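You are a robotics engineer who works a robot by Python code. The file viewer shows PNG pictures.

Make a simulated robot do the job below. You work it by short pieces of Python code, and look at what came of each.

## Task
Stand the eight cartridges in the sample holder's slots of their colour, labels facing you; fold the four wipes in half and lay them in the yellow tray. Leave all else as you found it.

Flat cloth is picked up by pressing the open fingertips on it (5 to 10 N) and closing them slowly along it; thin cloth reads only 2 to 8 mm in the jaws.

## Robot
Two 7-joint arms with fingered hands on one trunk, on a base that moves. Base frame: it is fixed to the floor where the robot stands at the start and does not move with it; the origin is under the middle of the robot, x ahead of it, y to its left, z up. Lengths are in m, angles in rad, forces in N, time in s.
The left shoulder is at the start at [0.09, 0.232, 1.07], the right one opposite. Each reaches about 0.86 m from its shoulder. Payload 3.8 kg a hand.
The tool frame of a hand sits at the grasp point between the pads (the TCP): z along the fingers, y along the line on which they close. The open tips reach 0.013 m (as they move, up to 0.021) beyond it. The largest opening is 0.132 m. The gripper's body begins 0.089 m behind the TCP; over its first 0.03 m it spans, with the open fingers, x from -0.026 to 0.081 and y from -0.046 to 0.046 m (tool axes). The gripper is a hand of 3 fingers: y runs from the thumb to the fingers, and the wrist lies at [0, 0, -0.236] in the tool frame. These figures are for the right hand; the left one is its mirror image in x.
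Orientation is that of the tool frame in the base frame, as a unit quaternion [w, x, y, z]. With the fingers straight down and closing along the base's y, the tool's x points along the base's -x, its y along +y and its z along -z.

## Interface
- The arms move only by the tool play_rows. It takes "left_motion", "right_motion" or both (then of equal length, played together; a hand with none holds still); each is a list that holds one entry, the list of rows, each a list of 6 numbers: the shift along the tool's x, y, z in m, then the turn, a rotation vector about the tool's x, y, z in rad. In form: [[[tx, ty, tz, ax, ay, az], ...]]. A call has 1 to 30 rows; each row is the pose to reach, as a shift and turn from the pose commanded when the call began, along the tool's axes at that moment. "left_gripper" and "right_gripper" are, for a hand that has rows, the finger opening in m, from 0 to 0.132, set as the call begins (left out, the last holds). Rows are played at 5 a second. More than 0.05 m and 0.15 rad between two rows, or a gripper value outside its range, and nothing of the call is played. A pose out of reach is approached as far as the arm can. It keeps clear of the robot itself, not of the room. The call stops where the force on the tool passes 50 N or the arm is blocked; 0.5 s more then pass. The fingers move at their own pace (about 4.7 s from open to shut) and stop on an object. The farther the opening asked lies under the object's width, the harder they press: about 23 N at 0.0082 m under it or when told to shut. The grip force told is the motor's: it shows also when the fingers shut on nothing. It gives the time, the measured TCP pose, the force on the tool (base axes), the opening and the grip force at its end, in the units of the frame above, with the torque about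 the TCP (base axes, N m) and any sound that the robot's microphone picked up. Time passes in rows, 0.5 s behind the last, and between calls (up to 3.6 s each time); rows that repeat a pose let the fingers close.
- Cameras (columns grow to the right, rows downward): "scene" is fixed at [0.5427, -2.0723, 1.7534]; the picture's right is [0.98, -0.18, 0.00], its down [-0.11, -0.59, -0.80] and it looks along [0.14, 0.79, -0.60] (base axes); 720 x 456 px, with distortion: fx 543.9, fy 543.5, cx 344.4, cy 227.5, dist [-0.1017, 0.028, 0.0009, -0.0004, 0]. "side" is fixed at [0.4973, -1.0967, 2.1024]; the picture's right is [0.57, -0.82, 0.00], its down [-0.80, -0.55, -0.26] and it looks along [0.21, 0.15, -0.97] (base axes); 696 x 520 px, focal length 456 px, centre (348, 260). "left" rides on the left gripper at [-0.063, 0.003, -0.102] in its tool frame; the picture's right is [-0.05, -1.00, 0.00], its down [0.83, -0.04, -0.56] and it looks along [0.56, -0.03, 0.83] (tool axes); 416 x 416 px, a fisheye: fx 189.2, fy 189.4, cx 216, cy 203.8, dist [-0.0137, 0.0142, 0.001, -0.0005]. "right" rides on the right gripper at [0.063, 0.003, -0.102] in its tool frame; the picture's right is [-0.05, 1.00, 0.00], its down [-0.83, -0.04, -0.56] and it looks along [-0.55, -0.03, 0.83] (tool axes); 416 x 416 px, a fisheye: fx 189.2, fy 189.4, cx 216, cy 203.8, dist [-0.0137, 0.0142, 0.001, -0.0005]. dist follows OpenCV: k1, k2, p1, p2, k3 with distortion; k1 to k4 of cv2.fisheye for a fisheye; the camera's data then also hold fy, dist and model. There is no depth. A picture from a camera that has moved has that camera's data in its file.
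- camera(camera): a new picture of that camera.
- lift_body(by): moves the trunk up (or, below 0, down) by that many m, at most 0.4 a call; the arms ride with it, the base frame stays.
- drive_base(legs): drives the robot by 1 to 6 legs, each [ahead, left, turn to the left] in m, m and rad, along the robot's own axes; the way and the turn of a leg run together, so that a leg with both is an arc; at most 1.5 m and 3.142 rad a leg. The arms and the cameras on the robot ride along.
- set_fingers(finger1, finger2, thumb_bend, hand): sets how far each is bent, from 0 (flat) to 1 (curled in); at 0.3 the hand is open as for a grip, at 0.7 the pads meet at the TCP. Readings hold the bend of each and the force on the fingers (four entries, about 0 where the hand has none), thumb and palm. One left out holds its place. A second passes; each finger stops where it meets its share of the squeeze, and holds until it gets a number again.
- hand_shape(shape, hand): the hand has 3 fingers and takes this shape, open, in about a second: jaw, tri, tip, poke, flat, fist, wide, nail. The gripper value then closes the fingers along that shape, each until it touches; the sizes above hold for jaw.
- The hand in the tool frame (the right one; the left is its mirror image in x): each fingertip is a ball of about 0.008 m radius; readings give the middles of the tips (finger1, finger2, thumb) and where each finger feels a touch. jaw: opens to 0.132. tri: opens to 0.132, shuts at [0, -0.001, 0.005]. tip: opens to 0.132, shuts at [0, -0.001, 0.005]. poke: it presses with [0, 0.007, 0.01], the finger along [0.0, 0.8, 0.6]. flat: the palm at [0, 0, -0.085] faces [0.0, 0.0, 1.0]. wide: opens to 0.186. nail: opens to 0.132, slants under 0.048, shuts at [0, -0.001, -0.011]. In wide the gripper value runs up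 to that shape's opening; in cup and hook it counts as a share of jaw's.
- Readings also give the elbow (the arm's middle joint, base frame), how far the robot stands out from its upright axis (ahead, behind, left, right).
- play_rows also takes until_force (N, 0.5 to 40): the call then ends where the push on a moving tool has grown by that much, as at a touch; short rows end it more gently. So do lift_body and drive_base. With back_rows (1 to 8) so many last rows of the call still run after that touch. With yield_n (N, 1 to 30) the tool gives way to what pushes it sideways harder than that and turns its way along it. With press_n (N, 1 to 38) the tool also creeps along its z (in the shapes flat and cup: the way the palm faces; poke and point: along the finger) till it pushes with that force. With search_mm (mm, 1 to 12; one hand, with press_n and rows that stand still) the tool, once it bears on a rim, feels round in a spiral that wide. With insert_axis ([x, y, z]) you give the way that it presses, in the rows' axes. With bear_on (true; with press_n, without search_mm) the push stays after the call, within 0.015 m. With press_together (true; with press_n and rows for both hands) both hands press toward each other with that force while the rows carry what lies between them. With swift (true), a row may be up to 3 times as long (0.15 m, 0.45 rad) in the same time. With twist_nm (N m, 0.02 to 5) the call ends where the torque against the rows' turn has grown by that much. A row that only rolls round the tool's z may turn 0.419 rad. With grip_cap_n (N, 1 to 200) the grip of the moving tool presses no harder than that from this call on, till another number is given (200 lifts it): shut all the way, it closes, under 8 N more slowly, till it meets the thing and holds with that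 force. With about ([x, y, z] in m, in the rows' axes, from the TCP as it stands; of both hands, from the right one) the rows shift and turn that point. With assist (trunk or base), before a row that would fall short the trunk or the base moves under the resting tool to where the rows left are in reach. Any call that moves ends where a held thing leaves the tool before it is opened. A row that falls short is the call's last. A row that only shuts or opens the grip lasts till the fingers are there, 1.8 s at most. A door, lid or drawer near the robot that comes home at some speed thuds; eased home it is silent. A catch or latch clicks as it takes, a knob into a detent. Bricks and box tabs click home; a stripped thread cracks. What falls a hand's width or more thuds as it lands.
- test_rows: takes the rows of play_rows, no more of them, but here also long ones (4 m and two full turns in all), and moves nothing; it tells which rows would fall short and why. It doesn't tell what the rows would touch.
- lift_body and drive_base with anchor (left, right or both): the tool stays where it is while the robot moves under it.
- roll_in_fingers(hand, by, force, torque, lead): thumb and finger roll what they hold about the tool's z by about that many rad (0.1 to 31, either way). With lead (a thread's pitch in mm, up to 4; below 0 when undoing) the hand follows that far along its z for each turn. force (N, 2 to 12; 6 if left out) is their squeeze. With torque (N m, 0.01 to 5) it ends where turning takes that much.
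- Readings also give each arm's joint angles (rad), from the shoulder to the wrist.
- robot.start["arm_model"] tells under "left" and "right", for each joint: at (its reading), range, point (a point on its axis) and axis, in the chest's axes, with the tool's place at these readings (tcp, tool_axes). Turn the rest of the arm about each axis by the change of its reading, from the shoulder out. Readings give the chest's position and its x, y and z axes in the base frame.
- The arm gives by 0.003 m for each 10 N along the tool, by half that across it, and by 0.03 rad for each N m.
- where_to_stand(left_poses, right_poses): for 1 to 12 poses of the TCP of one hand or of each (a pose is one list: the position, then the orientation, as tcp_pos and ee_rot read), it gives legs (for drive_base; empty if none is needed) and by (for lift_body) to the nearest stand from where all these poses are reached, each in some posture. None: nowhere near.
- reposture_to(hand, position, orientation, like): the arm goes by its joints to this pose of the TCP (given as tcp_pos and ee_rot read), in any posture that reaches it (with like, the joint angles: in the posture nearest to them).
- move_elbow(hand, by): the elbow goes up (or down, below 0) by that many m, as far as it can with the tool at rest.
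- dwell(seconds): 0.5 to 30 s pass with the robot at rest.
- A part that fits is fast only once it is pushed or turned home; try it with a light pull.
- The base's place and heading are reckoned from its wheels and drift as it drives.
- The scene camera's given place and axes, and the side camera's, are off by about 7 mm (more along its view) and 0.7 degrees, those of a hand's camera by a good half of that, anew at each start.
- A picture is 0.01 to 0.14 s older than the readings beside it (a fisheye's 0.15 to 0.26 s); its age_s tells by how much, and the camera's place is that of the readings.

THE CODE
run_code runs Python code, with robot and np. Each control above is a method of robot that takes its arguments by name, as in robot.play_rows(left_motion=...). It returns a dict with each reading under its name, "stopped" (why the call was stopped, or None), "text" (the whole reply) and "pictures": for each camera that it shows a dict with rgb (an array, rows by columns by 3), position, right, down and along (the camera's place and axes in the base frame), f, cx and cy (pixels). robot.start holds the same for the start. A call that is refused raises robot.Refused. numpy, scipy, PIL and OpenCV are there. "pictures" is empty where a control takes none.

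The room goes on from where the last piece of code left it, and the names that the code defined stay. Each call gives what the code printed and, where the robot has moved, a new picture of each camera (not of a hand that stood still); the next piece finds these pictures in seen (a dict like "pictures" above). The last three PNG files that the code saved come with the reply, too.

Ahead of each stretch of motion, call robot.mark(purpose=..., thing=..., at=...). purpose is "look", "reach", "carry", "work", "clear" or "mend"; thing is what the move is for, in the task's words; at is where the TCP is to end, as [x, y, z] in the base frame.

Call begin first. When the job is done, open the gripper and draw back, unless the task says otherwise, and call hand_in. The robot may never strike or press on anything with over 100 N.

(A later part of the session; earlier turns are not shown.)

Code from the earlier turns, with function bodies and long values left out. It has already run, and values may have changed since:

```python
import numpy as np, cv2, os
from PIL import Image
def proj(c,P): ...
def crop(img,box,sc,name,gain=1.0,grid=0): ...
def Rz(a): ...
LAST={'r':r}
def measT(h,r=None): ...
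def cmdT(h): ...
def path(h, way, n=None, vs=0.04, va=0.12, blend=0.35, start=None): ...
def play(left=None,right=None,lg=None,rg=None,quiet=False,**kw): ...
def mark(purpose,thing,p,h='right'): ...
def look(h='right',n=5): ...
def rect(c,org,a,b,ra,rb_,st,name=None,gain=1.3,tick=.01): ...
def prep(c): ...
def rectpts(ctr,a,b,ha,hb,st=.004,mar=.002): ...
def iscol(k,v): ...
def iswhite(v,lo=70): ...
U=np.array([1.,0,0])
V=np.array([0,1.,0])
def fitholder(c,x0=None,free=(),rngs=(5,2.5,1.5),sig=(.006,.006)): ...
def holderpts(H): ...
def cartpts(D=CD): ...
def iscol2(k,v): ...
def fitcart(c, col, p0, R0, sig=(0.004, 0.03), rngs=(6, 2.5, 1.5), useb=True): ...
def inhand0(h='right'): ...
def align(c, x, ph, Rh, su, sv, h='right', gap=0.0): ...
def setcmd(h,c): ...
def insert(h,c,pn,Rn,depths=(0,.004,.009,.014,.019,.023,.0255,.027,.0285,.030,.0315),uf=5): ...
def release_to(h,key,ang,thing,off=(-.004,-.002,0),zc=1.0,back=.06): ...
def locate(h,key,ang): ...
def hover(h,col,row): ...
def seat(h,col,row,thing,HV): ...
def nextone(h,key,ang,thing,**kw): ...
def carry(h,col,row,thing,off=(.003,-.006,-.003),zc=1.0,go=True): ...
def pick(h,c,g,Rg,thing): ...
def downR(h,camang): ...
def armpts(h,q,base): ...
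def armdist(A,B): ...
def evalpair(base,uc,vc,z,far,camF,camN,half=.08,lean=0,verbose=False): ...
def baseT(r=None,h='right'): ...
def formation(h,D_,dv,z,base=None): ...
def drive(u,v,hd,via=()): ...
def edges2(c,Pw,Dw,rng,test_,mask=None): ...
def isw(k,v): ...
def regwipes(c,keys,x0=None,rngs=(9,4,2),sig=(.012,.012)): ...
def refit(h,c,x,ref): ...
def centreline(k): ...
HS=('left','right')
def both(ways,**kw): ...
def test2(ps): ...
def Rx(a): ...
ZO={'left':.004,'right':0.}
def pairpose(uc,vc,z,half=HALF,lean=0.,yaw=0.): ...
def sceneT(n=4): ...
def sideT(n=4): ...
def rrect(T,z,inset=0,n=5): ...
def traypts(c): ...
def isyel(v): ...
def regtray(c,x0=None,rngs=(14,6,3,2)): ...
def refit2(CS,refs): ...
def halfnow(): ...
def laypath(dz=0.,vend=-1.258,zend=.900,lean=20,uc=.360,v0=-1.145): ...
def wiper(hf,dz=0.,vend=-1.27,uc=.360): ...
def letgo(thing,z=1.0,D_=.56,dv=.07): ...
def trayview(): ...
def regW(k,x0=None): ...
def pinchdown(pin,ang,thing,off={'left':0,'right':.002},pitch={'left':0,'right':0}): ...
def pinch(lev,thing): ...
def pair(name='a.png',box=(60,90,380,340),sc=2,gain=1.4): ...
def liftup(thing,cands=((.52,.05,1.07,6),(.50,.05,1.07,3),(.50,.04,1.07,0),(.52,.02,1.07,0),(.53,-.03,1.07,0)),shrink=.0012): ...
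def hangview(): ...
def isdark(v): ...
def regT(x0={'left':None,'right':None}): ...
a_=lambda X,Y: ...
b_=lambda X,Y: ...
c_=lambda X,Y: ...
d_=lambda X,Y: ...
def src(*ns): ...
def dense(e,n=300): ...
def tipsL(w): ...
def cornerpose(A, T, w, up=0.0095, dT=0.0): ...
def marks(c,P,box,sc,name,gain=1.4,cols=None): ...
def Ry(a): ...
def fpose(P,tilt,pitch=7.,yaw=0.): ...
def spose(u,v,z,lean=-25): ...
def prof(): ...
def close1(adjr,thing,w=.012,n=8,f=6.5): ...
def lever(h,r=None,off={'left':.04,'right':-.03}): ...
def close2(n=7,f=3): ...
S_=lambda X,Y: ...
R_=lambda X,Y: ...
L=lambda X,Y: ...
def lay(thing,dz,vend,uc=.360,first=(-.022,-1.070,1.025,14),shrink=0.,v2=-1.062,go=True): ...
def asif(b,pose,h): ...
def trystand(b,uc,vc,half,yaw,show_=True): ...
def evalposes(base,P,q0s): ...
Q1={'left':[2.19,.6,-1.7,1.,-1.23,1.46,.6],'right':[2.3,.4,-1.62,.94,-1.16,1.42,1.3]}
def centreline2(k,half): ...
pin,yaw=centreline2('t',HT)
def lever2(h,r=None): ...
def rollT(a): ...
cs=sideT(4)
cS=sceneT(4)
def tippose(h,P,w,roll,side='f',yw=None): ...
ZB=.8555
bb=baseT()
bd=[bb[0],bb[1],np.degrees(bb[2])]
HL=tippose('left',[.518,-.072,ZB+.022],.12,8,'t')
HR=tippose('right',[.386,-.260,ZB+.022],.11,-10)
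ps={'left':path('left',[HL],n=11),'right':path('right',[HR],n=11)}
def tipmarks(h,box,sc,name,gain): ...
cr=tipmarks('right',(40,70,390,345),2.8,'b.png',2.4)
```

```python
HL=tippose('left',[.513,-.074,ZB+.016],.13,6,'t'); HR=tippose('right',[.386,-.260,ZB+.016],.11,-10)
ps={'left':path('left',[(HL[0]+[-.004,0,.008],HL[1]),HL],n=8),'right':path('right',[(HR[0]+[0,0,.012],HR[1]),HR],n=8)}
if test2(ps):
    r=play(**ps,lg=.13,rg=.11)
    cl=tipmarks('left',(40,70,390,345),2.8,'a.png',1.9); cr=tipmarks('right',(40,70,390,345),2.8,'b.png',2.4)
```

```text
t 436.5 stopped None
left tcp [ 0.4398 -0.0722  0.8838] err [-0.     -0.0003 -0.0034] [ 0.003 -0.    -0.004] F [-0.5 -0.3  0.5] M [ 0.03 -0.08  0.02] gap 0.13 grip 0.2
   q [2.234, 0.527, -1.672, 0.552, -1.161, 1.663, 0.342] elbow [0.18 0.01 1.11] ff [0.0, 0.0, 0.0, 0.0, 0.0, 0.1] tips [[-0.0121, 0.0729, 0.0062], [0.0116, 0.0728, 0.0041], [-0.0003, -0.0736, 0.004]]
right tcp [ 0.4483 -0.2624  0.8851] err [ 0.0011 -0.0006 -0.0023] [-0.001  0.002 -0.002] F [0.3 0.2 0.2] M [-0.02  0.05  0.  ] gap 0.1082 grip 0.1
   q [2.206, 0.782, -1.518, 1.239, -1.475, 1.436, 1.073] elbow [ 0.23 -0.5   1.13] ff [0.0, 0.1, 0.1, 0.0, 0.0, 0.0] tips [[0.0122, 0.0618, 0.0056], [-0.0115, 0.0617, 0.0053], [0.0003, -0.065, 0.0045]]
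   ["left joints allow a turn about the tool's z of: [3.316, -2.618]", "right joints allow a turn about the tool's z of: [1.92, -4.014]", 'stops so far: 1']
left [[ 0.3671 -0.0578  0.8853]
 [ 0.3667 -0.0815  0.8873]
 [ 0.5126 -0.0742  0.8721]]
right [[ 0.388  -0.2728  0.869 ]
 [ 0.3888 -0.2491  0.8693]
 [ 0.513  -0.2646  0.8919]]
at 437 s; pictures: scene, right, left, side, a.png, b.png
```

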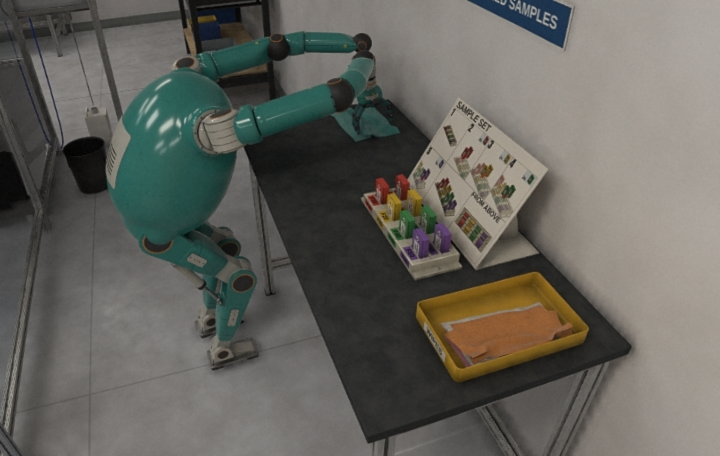

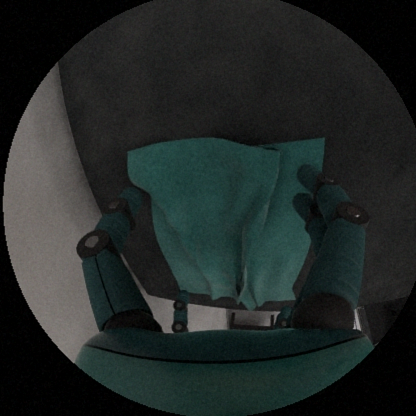

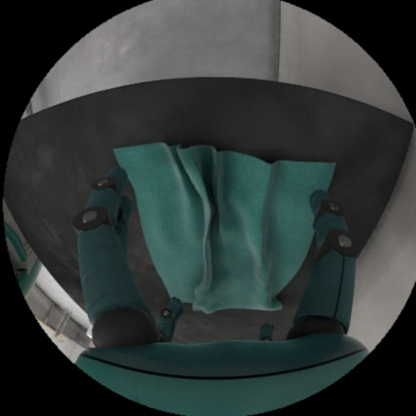

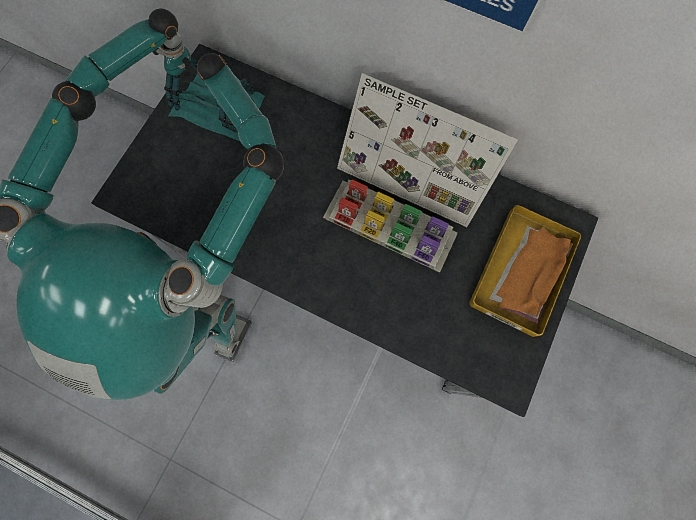

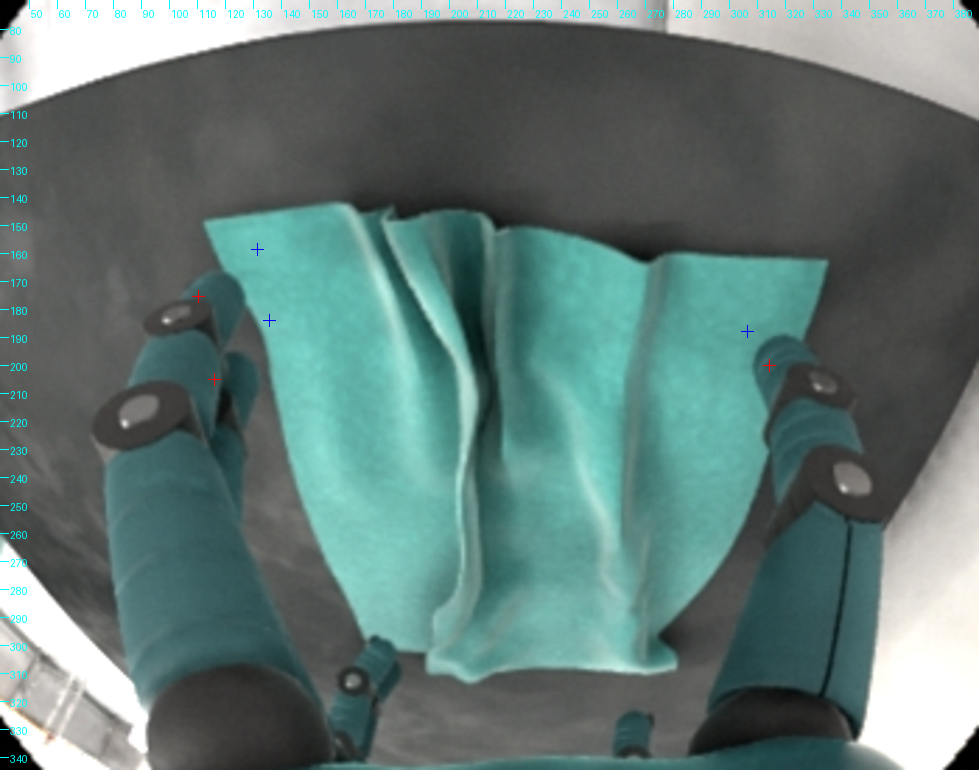

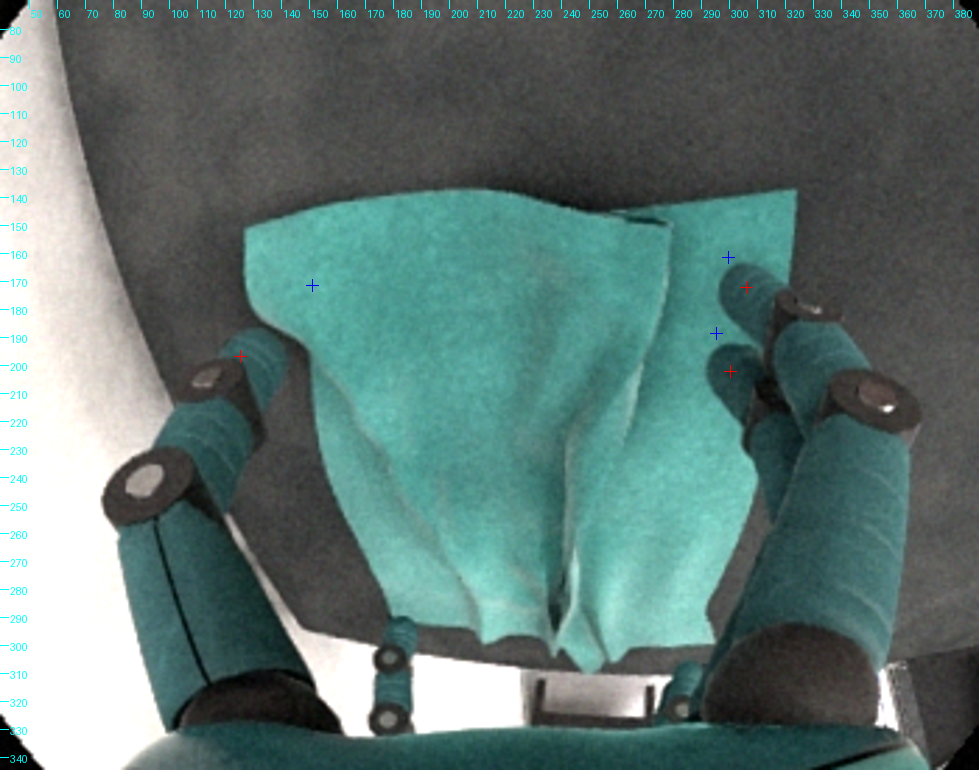

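```python
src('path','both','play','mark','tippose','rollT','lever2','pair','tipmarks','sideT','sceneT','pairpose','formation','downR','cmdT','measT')
for h in HS: print(h, cmdT(h)[0].round(4), measT(h)[0].round(4))
print(yaw, baseT())
```

```text
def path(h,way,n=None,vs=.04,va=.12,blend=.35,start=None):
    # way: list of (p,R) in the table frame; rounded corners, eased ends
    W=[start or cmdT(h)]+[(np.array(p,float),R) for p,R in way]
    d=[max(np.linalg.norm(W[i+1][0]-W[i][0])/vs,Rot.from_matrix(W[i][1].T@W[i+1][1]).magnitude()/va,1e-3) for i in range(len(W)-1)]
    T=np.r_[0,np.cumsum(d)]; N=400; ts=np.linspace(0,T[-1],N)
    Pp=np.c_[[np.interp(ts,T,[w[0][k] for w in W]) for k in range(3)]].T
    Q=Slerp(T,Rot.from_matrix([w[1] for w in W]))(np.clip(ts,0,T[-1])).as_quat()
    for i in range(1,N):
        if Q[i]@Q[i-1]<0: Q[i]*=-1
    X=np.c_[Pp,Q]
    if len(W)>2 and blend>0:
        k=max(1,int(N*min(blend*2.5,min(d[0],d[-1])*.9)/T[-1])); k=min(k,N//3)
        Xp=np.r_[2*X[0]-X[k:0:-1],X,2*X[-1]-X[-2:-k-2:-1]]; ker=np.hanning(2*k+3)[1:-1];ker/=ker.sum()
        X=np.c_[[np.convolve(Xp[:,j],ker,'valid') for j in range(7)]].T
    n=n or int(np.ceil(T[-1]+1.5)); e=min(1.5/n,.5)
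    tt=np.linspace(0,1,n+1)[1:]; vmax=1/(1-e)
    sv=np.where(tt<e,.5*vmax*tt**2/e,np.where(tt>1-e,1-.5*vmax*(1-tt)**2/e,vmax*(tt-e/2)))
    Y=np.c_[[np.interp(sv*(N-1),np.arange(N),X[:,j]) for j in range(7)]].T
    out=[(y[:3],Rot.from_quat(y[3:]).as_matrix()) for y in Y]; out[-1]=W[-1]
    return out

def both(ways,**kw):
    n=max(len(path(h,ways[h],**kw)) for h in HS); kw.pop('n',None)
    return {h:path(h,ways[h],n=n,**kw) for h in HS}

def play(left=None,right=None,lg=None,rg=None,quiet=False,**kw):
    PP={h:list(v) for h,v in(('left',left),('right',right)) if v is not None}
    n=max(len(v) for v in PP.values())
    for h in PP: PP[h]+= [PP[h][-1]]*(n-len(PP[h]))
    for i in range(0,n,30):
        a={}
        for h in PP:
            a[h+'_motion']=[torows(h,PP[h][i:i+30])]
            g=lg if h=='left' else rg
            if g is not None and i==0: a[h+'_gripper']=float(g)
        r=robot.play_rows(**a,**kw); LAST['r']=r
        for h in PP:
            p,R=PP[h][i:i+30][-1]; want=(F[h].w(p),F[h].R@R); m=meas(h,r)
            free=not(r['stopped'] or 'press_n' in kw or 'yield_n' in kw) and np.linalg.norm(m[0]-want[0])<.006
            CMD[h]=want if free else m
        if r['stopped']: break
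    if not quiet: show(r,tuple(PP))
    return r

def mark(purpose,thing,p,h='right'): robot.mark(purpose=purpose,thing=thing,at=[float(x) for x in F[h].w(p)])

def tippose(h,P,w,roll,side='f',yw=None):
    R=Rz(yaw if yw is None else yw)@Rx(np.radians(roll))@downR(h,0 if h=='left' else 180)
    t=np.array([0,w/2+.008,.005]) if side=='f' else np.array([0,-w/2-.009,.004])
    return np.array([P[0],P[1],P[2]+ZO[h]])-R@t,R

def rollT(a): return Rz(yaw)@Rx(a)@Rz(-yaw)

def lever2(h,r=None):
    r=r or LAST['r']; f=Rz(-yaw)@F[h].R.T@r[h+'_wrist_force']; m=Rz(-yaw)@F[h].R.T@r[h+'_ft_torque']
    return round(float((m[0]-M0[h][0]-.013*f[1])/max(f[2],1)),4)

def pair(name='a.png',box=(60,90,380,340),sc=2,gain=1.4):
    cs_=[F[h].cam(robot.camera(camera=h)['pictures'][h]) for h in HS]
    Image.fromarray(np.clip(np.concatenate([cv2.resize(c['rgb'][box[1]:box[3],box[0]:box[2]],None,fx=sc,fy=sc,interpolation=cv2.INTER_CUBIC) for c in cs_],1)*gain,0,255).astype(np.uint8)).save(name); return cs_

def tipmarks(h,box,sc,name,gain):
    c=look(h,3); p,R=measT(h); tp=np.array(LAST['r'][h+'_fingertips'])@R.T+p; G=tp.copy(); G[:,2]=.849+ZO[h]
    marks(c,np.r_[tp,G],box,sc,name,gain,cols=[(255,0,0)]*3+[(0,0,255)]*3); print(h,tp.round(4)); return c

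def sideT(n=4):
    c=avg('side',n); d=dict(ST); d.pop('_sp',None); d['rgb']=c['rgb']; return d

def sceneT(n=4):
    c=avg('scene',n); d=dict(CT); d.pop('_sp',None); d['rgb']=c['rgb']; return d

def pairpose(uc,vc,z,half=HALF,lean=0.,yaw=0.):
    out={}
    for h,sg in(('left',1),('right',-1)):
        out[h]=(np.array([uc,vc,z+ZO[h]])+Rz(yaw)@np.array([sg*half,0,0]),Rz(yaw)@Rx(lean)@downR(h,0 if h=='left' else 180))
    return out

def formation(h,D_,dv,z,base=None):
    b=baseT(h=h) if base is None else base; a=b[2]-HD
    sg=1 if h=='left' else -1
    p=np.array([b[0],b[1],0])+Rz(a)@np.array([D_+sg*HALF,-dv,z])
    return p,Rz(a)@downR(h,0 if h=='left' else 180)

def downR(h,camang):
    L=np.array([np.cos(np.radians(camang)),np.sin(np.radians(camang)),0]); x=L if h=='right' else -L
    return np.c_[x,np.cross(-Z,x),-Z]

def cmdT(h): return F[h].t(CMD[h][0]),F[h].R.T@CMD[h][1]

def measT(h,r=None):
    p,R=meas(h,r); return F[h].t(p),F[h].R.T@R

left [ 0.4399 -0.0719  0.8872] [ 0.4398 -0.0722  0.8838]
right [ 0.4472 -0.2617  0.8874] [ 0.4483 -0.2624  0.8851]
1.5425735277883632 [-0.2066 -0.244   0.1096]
at 437 s; pictures: none, as the robot has not moved
```

```python
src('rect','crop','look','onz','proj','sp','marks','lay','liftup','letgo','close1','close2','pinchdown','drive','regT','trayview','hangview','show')
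cs_=pair('a.png',(20,40,400,380),2,1.3)
s=sideT(); c=sceneT()
print(proj(s,np.array([[.45,-.17,.85]])), proj(c,np.array([[.45,-.17,.85]])))
```

```text
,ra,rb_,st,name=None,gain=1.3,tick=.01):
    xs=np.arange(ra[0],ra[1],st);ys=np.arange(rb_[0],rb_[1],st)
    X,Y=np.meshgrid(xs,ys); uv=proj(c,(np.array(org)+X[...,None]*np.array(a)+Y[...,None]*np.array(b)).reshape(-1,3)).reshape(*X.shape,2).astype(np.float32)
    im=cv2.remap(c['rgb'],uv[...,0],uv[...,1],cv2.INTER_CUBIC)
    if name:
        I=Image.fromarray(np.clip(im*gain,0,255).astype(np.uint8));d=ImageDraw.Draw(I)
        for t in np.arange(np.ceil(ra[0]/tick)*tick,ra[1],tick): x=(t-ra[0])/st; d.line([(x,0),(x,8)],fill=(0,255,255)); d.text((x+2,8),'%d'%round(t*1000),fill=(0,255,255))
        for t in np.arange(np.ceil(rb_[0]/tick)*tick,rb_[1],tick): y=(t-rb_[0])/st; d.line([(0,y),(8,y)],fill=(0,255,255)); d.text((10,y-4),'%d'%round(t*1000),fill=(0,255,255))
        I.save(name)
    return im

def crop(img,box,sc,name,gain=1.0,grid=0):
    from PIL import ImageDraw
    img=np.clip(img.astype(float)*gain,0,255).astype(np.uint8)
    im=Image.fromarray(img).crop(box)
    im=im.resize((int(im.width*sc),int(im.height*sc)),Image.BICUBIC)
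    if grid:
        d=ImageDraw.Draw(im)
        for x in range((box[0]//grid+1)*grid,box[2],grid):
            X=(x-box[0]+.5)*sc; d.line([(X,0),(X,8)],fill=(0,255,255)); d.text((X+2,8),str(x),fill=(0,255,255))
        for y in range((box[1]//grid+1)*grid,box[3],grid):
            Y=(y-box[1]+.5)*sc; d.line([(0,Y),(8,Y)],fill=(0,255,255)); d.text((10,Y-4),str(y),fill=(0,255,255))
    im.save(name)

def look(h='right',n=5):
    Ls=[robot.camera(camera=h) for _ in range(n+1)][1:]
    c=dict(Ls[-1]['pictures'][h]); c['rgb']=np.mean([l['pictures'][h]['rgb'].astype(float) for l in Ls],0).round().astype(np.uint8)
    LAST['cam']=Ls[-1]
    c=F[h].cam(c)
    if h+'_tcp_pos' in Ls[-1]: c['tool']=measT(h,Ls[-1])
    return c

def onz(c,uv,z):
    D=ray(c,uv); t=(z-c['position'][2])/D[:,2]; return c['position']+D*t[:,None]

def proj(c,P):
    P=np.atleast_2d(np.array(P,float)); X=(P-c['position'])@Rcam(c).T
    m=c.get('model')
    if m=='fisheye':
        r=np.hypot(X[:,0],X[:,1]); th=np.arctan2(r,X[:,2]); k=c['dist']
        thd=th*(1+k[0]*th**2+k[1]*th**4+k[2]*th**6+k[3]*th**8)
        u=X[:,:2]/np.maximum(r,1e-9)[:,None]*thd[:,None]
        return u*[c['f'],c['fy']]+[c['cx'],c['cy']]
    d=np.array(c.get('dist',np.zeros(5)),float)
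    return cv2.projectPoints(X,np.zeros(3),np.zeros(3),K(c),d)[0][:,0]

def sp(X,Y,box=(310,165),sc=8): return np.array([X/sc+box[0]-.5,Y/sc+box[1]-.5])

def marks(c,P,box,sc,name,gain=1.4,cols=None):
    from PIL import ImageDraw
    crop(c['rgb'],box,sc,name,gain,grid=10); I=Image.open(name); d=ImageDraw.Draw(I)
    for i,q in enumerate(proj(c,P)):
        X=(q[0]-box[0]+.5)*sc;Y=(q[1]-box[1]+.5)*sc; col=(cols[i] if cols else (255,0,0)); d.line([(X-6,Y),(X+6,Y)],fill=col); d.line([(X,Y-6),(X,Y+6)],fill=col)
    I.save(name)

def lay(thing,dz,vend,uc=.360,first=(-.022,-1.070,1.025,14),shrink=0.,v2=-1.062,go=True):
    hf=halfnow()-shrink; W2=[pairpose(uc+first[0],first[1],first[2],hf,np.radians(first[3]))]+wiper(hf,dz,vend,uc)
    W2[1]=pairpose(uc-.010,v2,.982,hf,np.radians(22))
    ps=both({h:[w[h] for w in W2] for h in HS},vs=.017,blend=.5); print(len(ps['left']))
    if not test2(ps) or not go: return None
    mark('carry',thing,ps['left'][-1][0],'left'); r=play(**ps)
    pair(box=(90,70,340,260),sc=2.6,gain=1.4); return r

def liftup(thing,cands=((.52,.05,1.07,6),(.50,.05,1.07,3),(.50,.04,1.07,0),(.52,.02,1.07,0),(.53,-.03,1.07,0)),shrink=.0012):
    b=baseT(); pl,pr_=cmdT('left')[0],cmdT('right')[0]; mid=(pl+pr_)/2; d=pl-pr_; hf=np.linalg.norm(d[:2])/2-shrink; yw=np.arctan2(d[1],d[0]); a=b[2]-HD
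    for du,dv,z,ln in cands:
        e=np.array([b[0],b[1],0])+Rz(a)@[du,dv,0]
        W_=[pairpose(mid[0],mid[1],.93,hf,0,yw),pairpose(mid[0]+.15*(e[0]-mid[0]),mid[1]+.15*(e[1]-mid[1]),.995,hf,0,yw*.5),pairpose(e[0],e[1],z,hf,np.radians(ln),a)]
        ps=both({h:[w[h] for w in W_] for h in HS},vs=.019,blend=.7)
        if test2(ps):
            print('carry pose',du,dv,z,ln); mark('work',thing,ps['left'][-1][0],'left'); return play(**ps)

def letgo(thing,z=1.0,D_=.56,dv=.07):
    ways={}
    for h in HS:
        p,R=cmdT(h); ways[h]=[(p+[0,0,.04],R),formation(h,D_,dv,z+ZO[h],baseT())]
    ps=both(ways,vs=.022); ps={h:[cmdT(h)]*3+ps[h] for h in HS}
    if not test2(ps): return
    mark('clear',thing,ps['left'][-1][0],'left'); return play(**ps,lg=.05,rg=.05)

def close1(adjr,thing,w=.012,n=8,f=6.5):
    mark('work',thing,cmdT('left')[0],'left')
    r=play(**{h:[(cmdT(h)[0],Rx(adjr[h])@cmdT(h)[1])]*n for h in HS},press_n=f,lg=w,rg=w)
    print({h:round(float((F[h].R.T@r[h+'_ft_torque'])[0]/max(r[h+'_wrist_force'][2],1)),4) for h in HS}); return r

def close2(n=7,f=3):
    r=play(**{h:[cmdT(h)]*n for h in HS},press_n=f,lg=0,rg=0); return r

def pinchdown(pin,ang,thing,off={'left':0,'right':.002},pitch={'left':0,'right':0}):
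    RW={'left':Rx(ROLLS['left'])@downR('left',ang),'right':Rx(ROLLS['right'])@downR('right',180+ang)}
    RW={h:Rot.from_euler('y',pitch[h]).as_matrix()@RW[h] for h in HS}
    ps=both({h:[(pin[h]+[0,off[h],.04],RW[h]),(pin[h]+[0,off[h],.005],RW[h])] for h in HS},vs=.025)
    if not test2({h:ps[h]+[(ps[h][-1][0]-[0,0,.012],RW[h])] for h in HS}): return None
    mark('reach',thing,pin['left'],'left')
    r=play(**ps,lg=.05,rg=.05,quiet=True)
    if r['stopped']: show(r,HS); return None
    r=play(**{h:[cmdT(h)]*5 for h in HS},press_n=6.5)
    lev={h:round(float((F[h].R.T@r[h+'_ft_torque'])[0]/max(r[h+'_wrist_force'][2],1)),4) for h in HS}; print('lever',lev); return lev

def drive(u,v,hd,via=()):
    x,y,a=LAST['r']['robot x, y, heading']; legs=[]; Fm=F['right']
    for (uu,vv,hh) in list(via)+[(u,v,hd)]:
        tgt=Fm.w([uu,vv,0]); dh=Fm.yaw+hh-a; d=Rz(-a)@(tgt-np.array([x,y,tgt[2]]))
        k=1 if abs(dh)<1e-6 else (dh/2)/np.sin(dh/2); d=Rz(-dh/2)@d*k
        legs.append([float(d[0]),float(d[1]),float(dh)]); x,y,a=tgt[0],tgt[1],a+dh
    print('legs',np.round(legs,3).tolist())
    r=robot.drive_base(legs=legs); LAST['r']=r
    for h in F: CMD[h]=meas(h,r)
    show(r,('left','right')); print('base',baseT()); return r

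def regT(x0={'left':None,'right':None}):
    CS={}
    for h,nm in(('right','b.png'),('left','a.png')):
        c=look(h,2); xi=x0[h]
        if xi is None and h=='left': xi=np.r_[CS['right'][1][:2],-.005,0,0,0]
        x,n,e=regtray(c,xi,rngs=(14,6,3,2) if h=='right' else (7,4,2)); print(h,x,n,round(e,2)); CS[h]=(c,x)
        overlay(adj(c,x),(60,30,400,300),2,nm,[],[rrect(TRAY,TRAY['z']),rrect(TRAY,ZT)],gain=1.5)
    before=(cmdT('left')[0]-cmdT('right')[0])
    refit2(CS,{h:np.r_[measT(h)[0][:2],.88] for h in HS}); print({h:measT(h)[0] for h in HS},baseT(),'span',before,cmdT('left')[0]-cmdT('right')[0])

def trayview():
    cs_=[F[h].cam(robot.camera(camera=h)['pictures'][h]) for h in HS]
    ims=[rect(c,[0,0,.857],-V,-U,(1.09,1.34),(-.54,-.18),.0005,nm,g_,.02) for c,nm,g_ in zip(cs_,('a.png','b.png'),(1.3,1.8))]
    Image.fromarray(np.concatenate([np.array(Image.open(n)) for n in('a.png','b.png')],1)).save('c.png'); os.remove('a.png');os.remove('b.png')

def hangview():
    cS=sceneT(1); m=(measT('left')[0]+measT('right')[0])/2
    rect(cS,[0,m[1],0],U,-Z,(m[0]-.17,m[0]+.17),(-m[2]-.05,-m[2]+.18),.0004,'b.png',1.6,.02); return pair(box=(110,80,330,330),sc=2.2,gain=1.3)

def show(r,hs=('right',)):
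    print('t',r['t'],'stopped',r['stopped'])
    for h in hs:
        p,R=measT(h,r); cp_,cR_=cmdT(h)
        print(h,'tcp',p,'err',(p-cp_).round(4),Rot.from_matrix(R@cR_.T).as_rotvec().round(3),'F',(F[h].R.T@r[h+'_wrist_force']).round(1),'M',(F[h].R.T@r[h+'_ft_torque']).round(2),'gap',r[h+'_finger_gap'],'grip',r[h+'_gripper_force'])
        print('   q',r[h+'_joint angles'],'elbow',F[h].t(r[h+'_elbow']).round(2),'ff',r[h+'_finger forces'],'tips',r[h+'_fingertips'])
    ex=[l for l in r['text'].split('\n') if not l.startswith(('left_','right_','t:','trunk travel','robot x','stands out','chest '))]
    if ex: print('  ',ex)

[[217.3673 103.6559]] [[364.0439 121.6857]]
at 437 s; pictures: a.png
```

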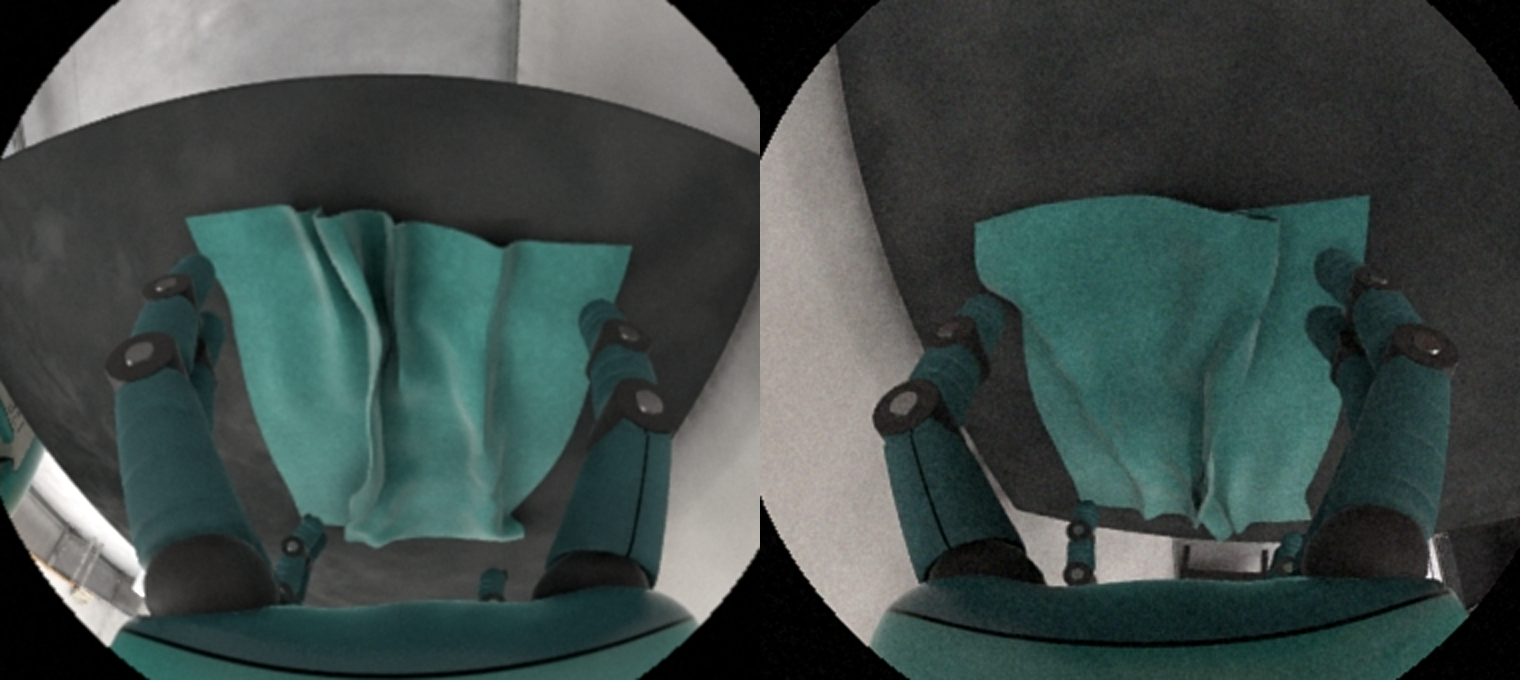

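```python
CL=tippose('left',[.513,-.074,ZB],.13,6,'t'); CR=tippose('right',[.386,-.260,ZB],.11,-10)
print(CL[0],CR[0],ZO)
ps=both({'left':[(CL[0]+[0,0,.004],CL[1])],'right':[(CR[0]+[0,0,.004],CR[1])]},vs=.012)
E=tippose('right',[.300,-.275,ZB],.11,-10)
print(test2({'left':[CL,CL],'right':[CR,E]}))
mark('reach','teal wipe',CR[0],'right')
r=play(**ps,quiet=True)
r=play(**{h:[cmdT(h)]*4 for h in HS},press_n=4.5)
for h in HS:
    p,R=measT(h); print(h,(np.array(r[h+'_fingertips'])@R.T+p).round(4))
pair('a.png',(20,40,400,380),2,1.3)
```

```text
[ 0.4399 -0.0719  0.8712] [ 0.4472 -0.2617  0.8714] {'left': 0.004, 'right': 0.0}
True
t 438.8 stopped None
left tcp [ 0.4405 -0.072   0.8713] err [0. 0. 0.] [0. 0. 0.] F [-2.  -0.1  4.6] M [ 0.05 -0.33  0.04] gap 0.1307 grip 0.0
   q [2.217, 0.541, -1.674, 0.592, -1.168, 1.627, 0.361] elbow [0.18 0.02 1.11] ff [0.1, 0.0, 0.0, 0.0, 0.1, 0.0] tips [[-0.0121, 0.0729, 0.0062], [0.0116, 0.0728, 0.0041], [0.0003, -0.0736, 0.0048]]
right tcp [ 0.4484 -0.262   0.8702] err [0. 0. 0.] [0. 0. 0.] F [1.3 1.1 4.5] M [-0.11  0.32 -0.05] gap 0.1093 grip 0.1
   q [2.182, 0.771, -1.524, 1.232, -1.484, 1.415, 1.075] elbow [ 0.23 -0.5   1.12] ff [0.0, 0.0, 0.0, 0.0, 0.0, 0.0] tips [[0.0119, 0.0629, 0.0048], [-0.0117, 0.0633, 0.0046], [0.0003, -0.065, 0.0045]]
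   ["left joints allow a turn about the tool's z of: [3.316, -2.618]", "right joints allow a turn about the tool's z of: [1.92, -4.014]", 'stops so far: 1']
left [[ 0.3677 -0.0578  0.8719]
 [ 0.3673 -0.0815  0.8739]
 [ 0.5133 -0.0743  0.8598]]
right [[ 0.3868 -0.2719  0.855 ]
 [ 0.3872 -0.2482  0.8551]
 [ 0.5132 -0.2644  0.8766]]
at 439 s; pictures: scene, right, left, side, a.png
```

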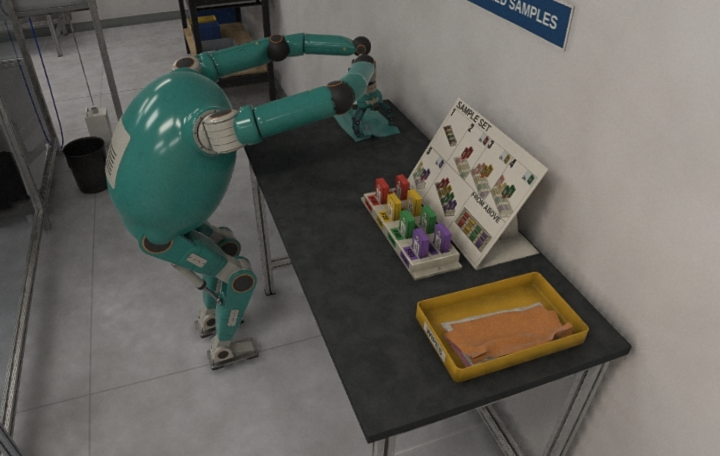

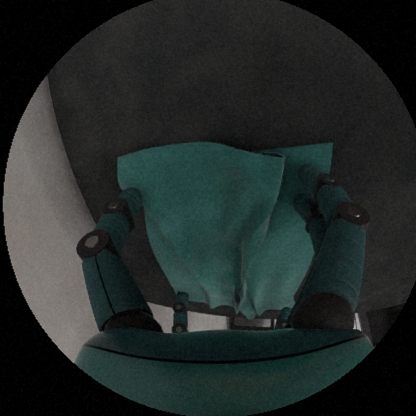

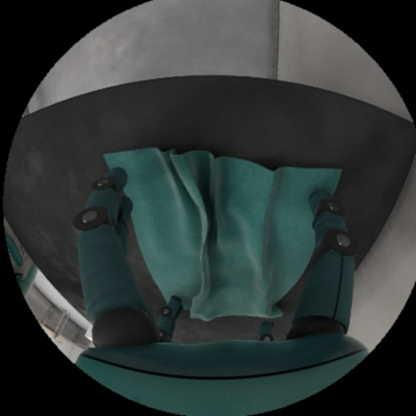

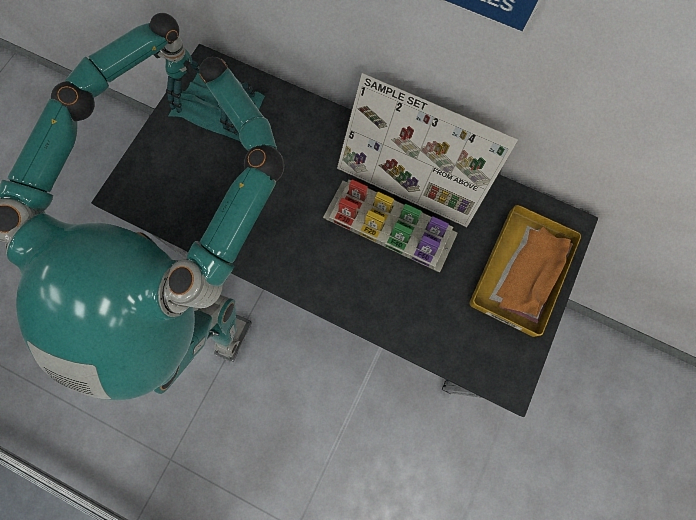

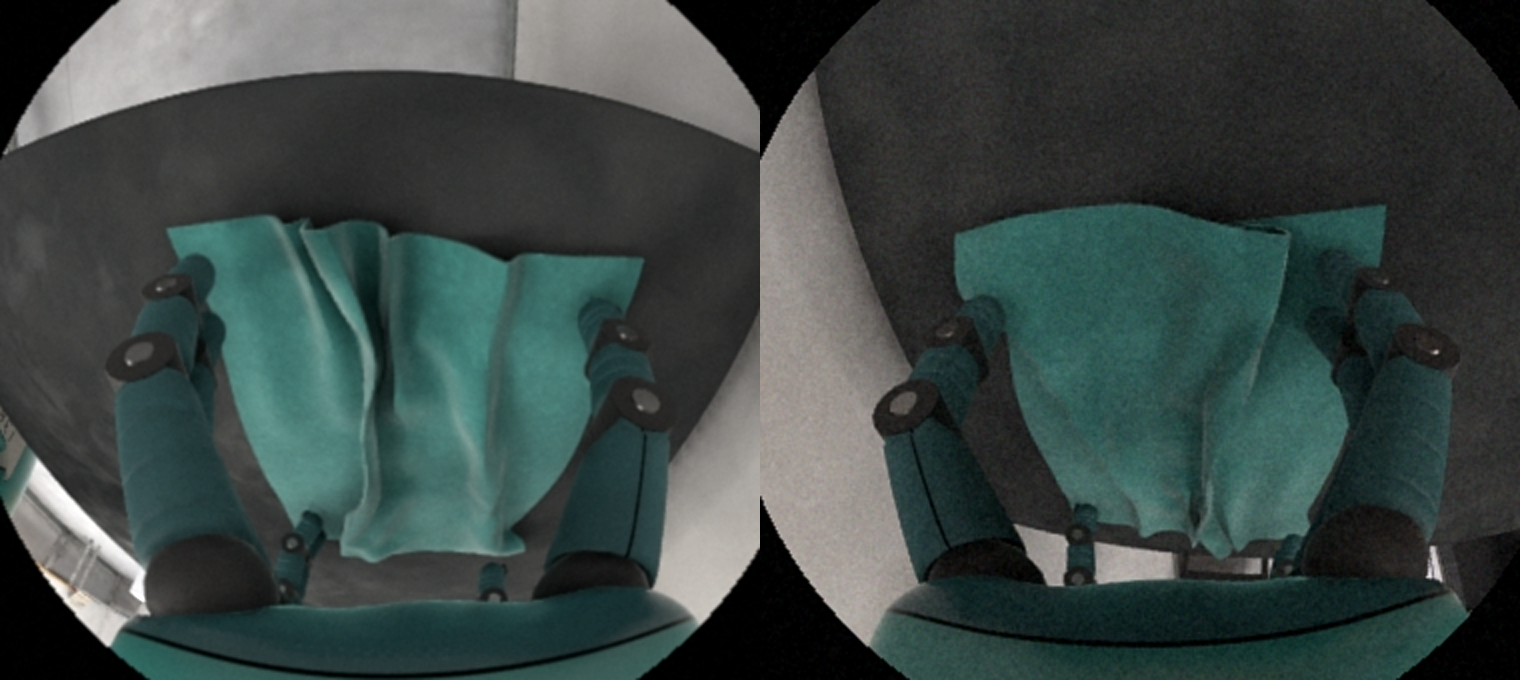

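```python
p,R=cmdT('right'); e=p+[-.085,-.013,0]
ps={'right':path('right',[(e,R)],vs=.009)}; ps['left']=[cmdT('left')]*len(ps['right']); print(len(ps['right']))
mark('mend','teal wipe',e,'right')
r=play(**ps,press_n=4.5)
for h in HS:
    p,R=measT(h); print(h,(np.array(r[h+'_fingertips'])@R.T+p).round(4))
cs_=pair('a.png',(20,40,400,380),2,1.3)
```

```text
12
t 441.7 stopped None
left tcp [ 0.4403 -0.0719  0.8709] err [0. 0. 0.] [0. 0. 0.] F [-3.5 -0.1  5.2] M [ 0.05 -0.34  0.03] gap 0.1302 grip 0.0
   q [2.217, 0.543, -1.674, 0.595, -1.168, 1.627, 0.363] elbow [0.18 0.02 1.11] ff [0.0, 0.0, 0.1, 0.0, 0.0, 0.0] tips [[-0.0121, 0.0729, 0.0062], [0.0116, 0.0728, 0.0041], [-0.0001, -0.0738, 0.0038]]
right tcp [ 0.3662 -0.2741  0.87  ] err [0. 0. 0.] [0. 0. 0.] F [5.3 1.1 8.6] M [-0.12  0.38  0.01] gap 0.1082 grip 0.0
   q [2.192, 0.941, -1.513, 1.672, -1.513, 1.41, 1.353] elbow [ 0.22 -0.55  1.13] ff [8.6, 0.0, 0.1, 0.0, 0.1, 0.0] tips [[0.0119, 0.0542, 0.0057], [-0.0116, 0.064, 0.0052], [0.0003, -0.065, 0.0045]]
   ["left joints allow a turn about the tool's z of: [3.316, -2.618]", "right joints allow a turn about the tool's z of: [1.571, -4.363]", 'stops so far: 1']
left [[ 0.3675 -0.0577  0.8717]
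 [ 0.3671 -0.0814  0.8737]
 [ 0.5133 -0.0739  0.8601]]
right [[ 0.3134 -0.2841  0.8551]
 [ 0.3045 -0.2602  0.8541]
 [ 0.431  -0.2767  0.8766]]
at 442 s; pictures: scene, right, side, a.png
```

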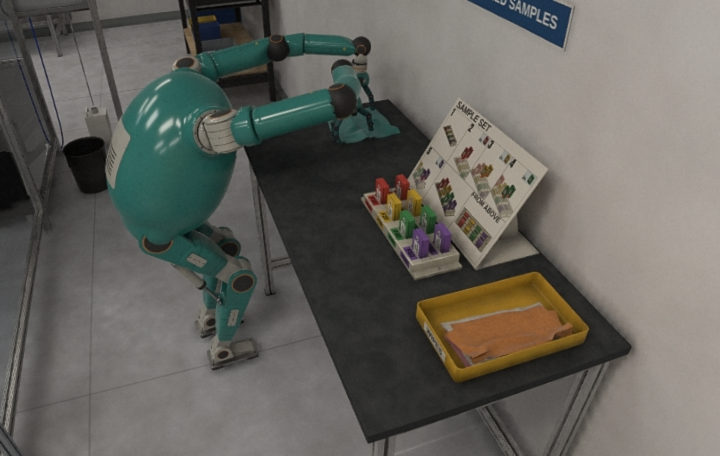

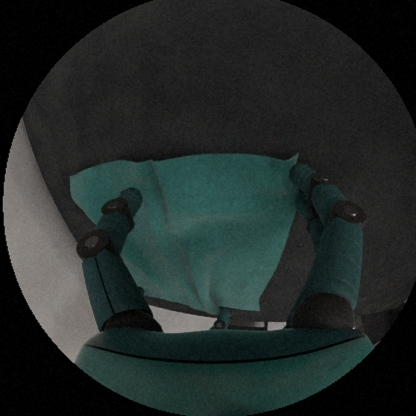

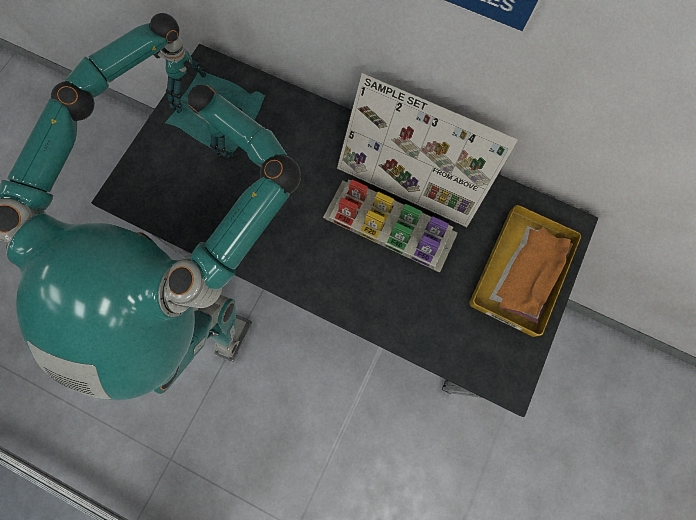

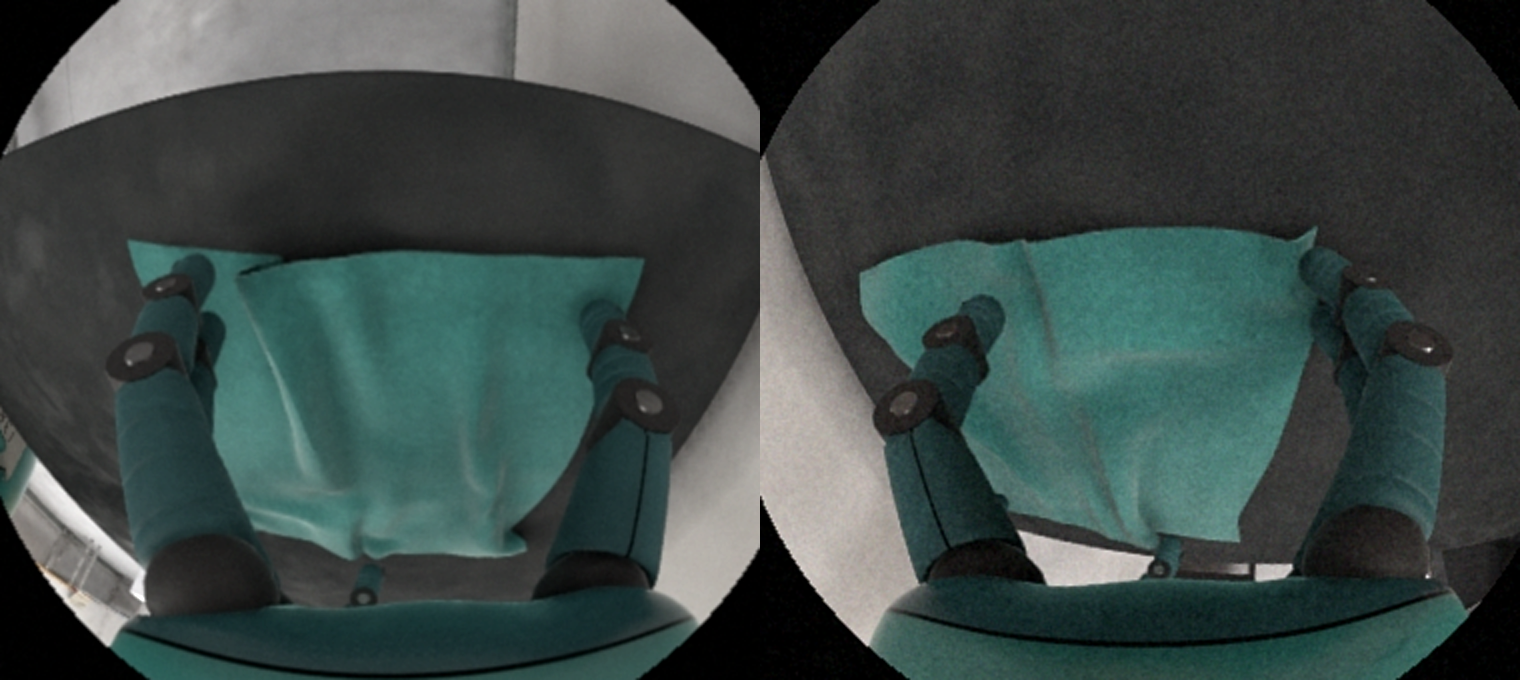

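```python
def topview(u0=.25,u1=.60,v0=0.,v1=.35,st=.0007,gains=(1.4,1.8,1.8),side=True):
    cs=[look(h,3) for h in HS]+([sideT(3)] if side else [])
    ims=[]
    for c,g in zip(cs,gains):
        rect(c,[0,0,.8485],-V,-U,(v0,v1),(-u1,-u0),st,'t.png',g,.02); ims.append(np.array(Image.open('t.png')))
    os.remove('t.png'); Image.fromarray(np.concatenate(ims,1)).save('a.png'); return cs
cs=topview()
```

```text
at 442 s; pictures: a.png
```

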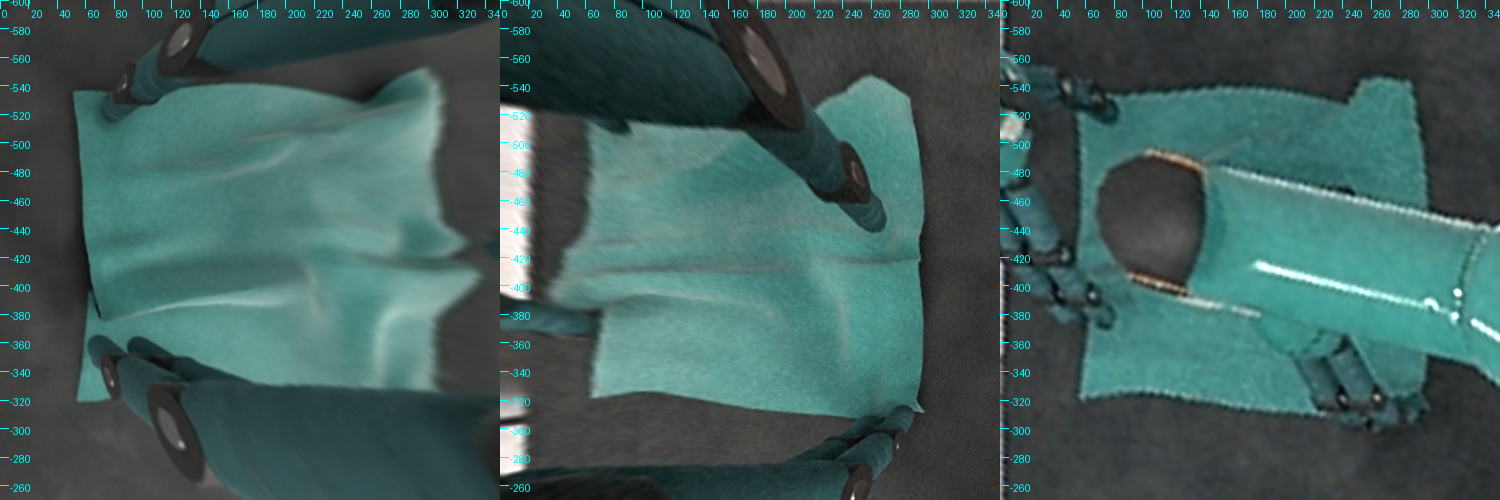

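```python
crop(cs[1]['rgb'],(50,130,200,280),5,'a.png',1.9,grid=10)
crop(cs[0]['rgb'],(140,260,320,340),5,'b.png',1.5,grid=10)
c=sceneT(3); crop(c['rgb'],(320,90,420,155),9,'c.png',1.8,grid=10)
```

```text
at 442 s; pictures: a.png, b.png, c.png
```

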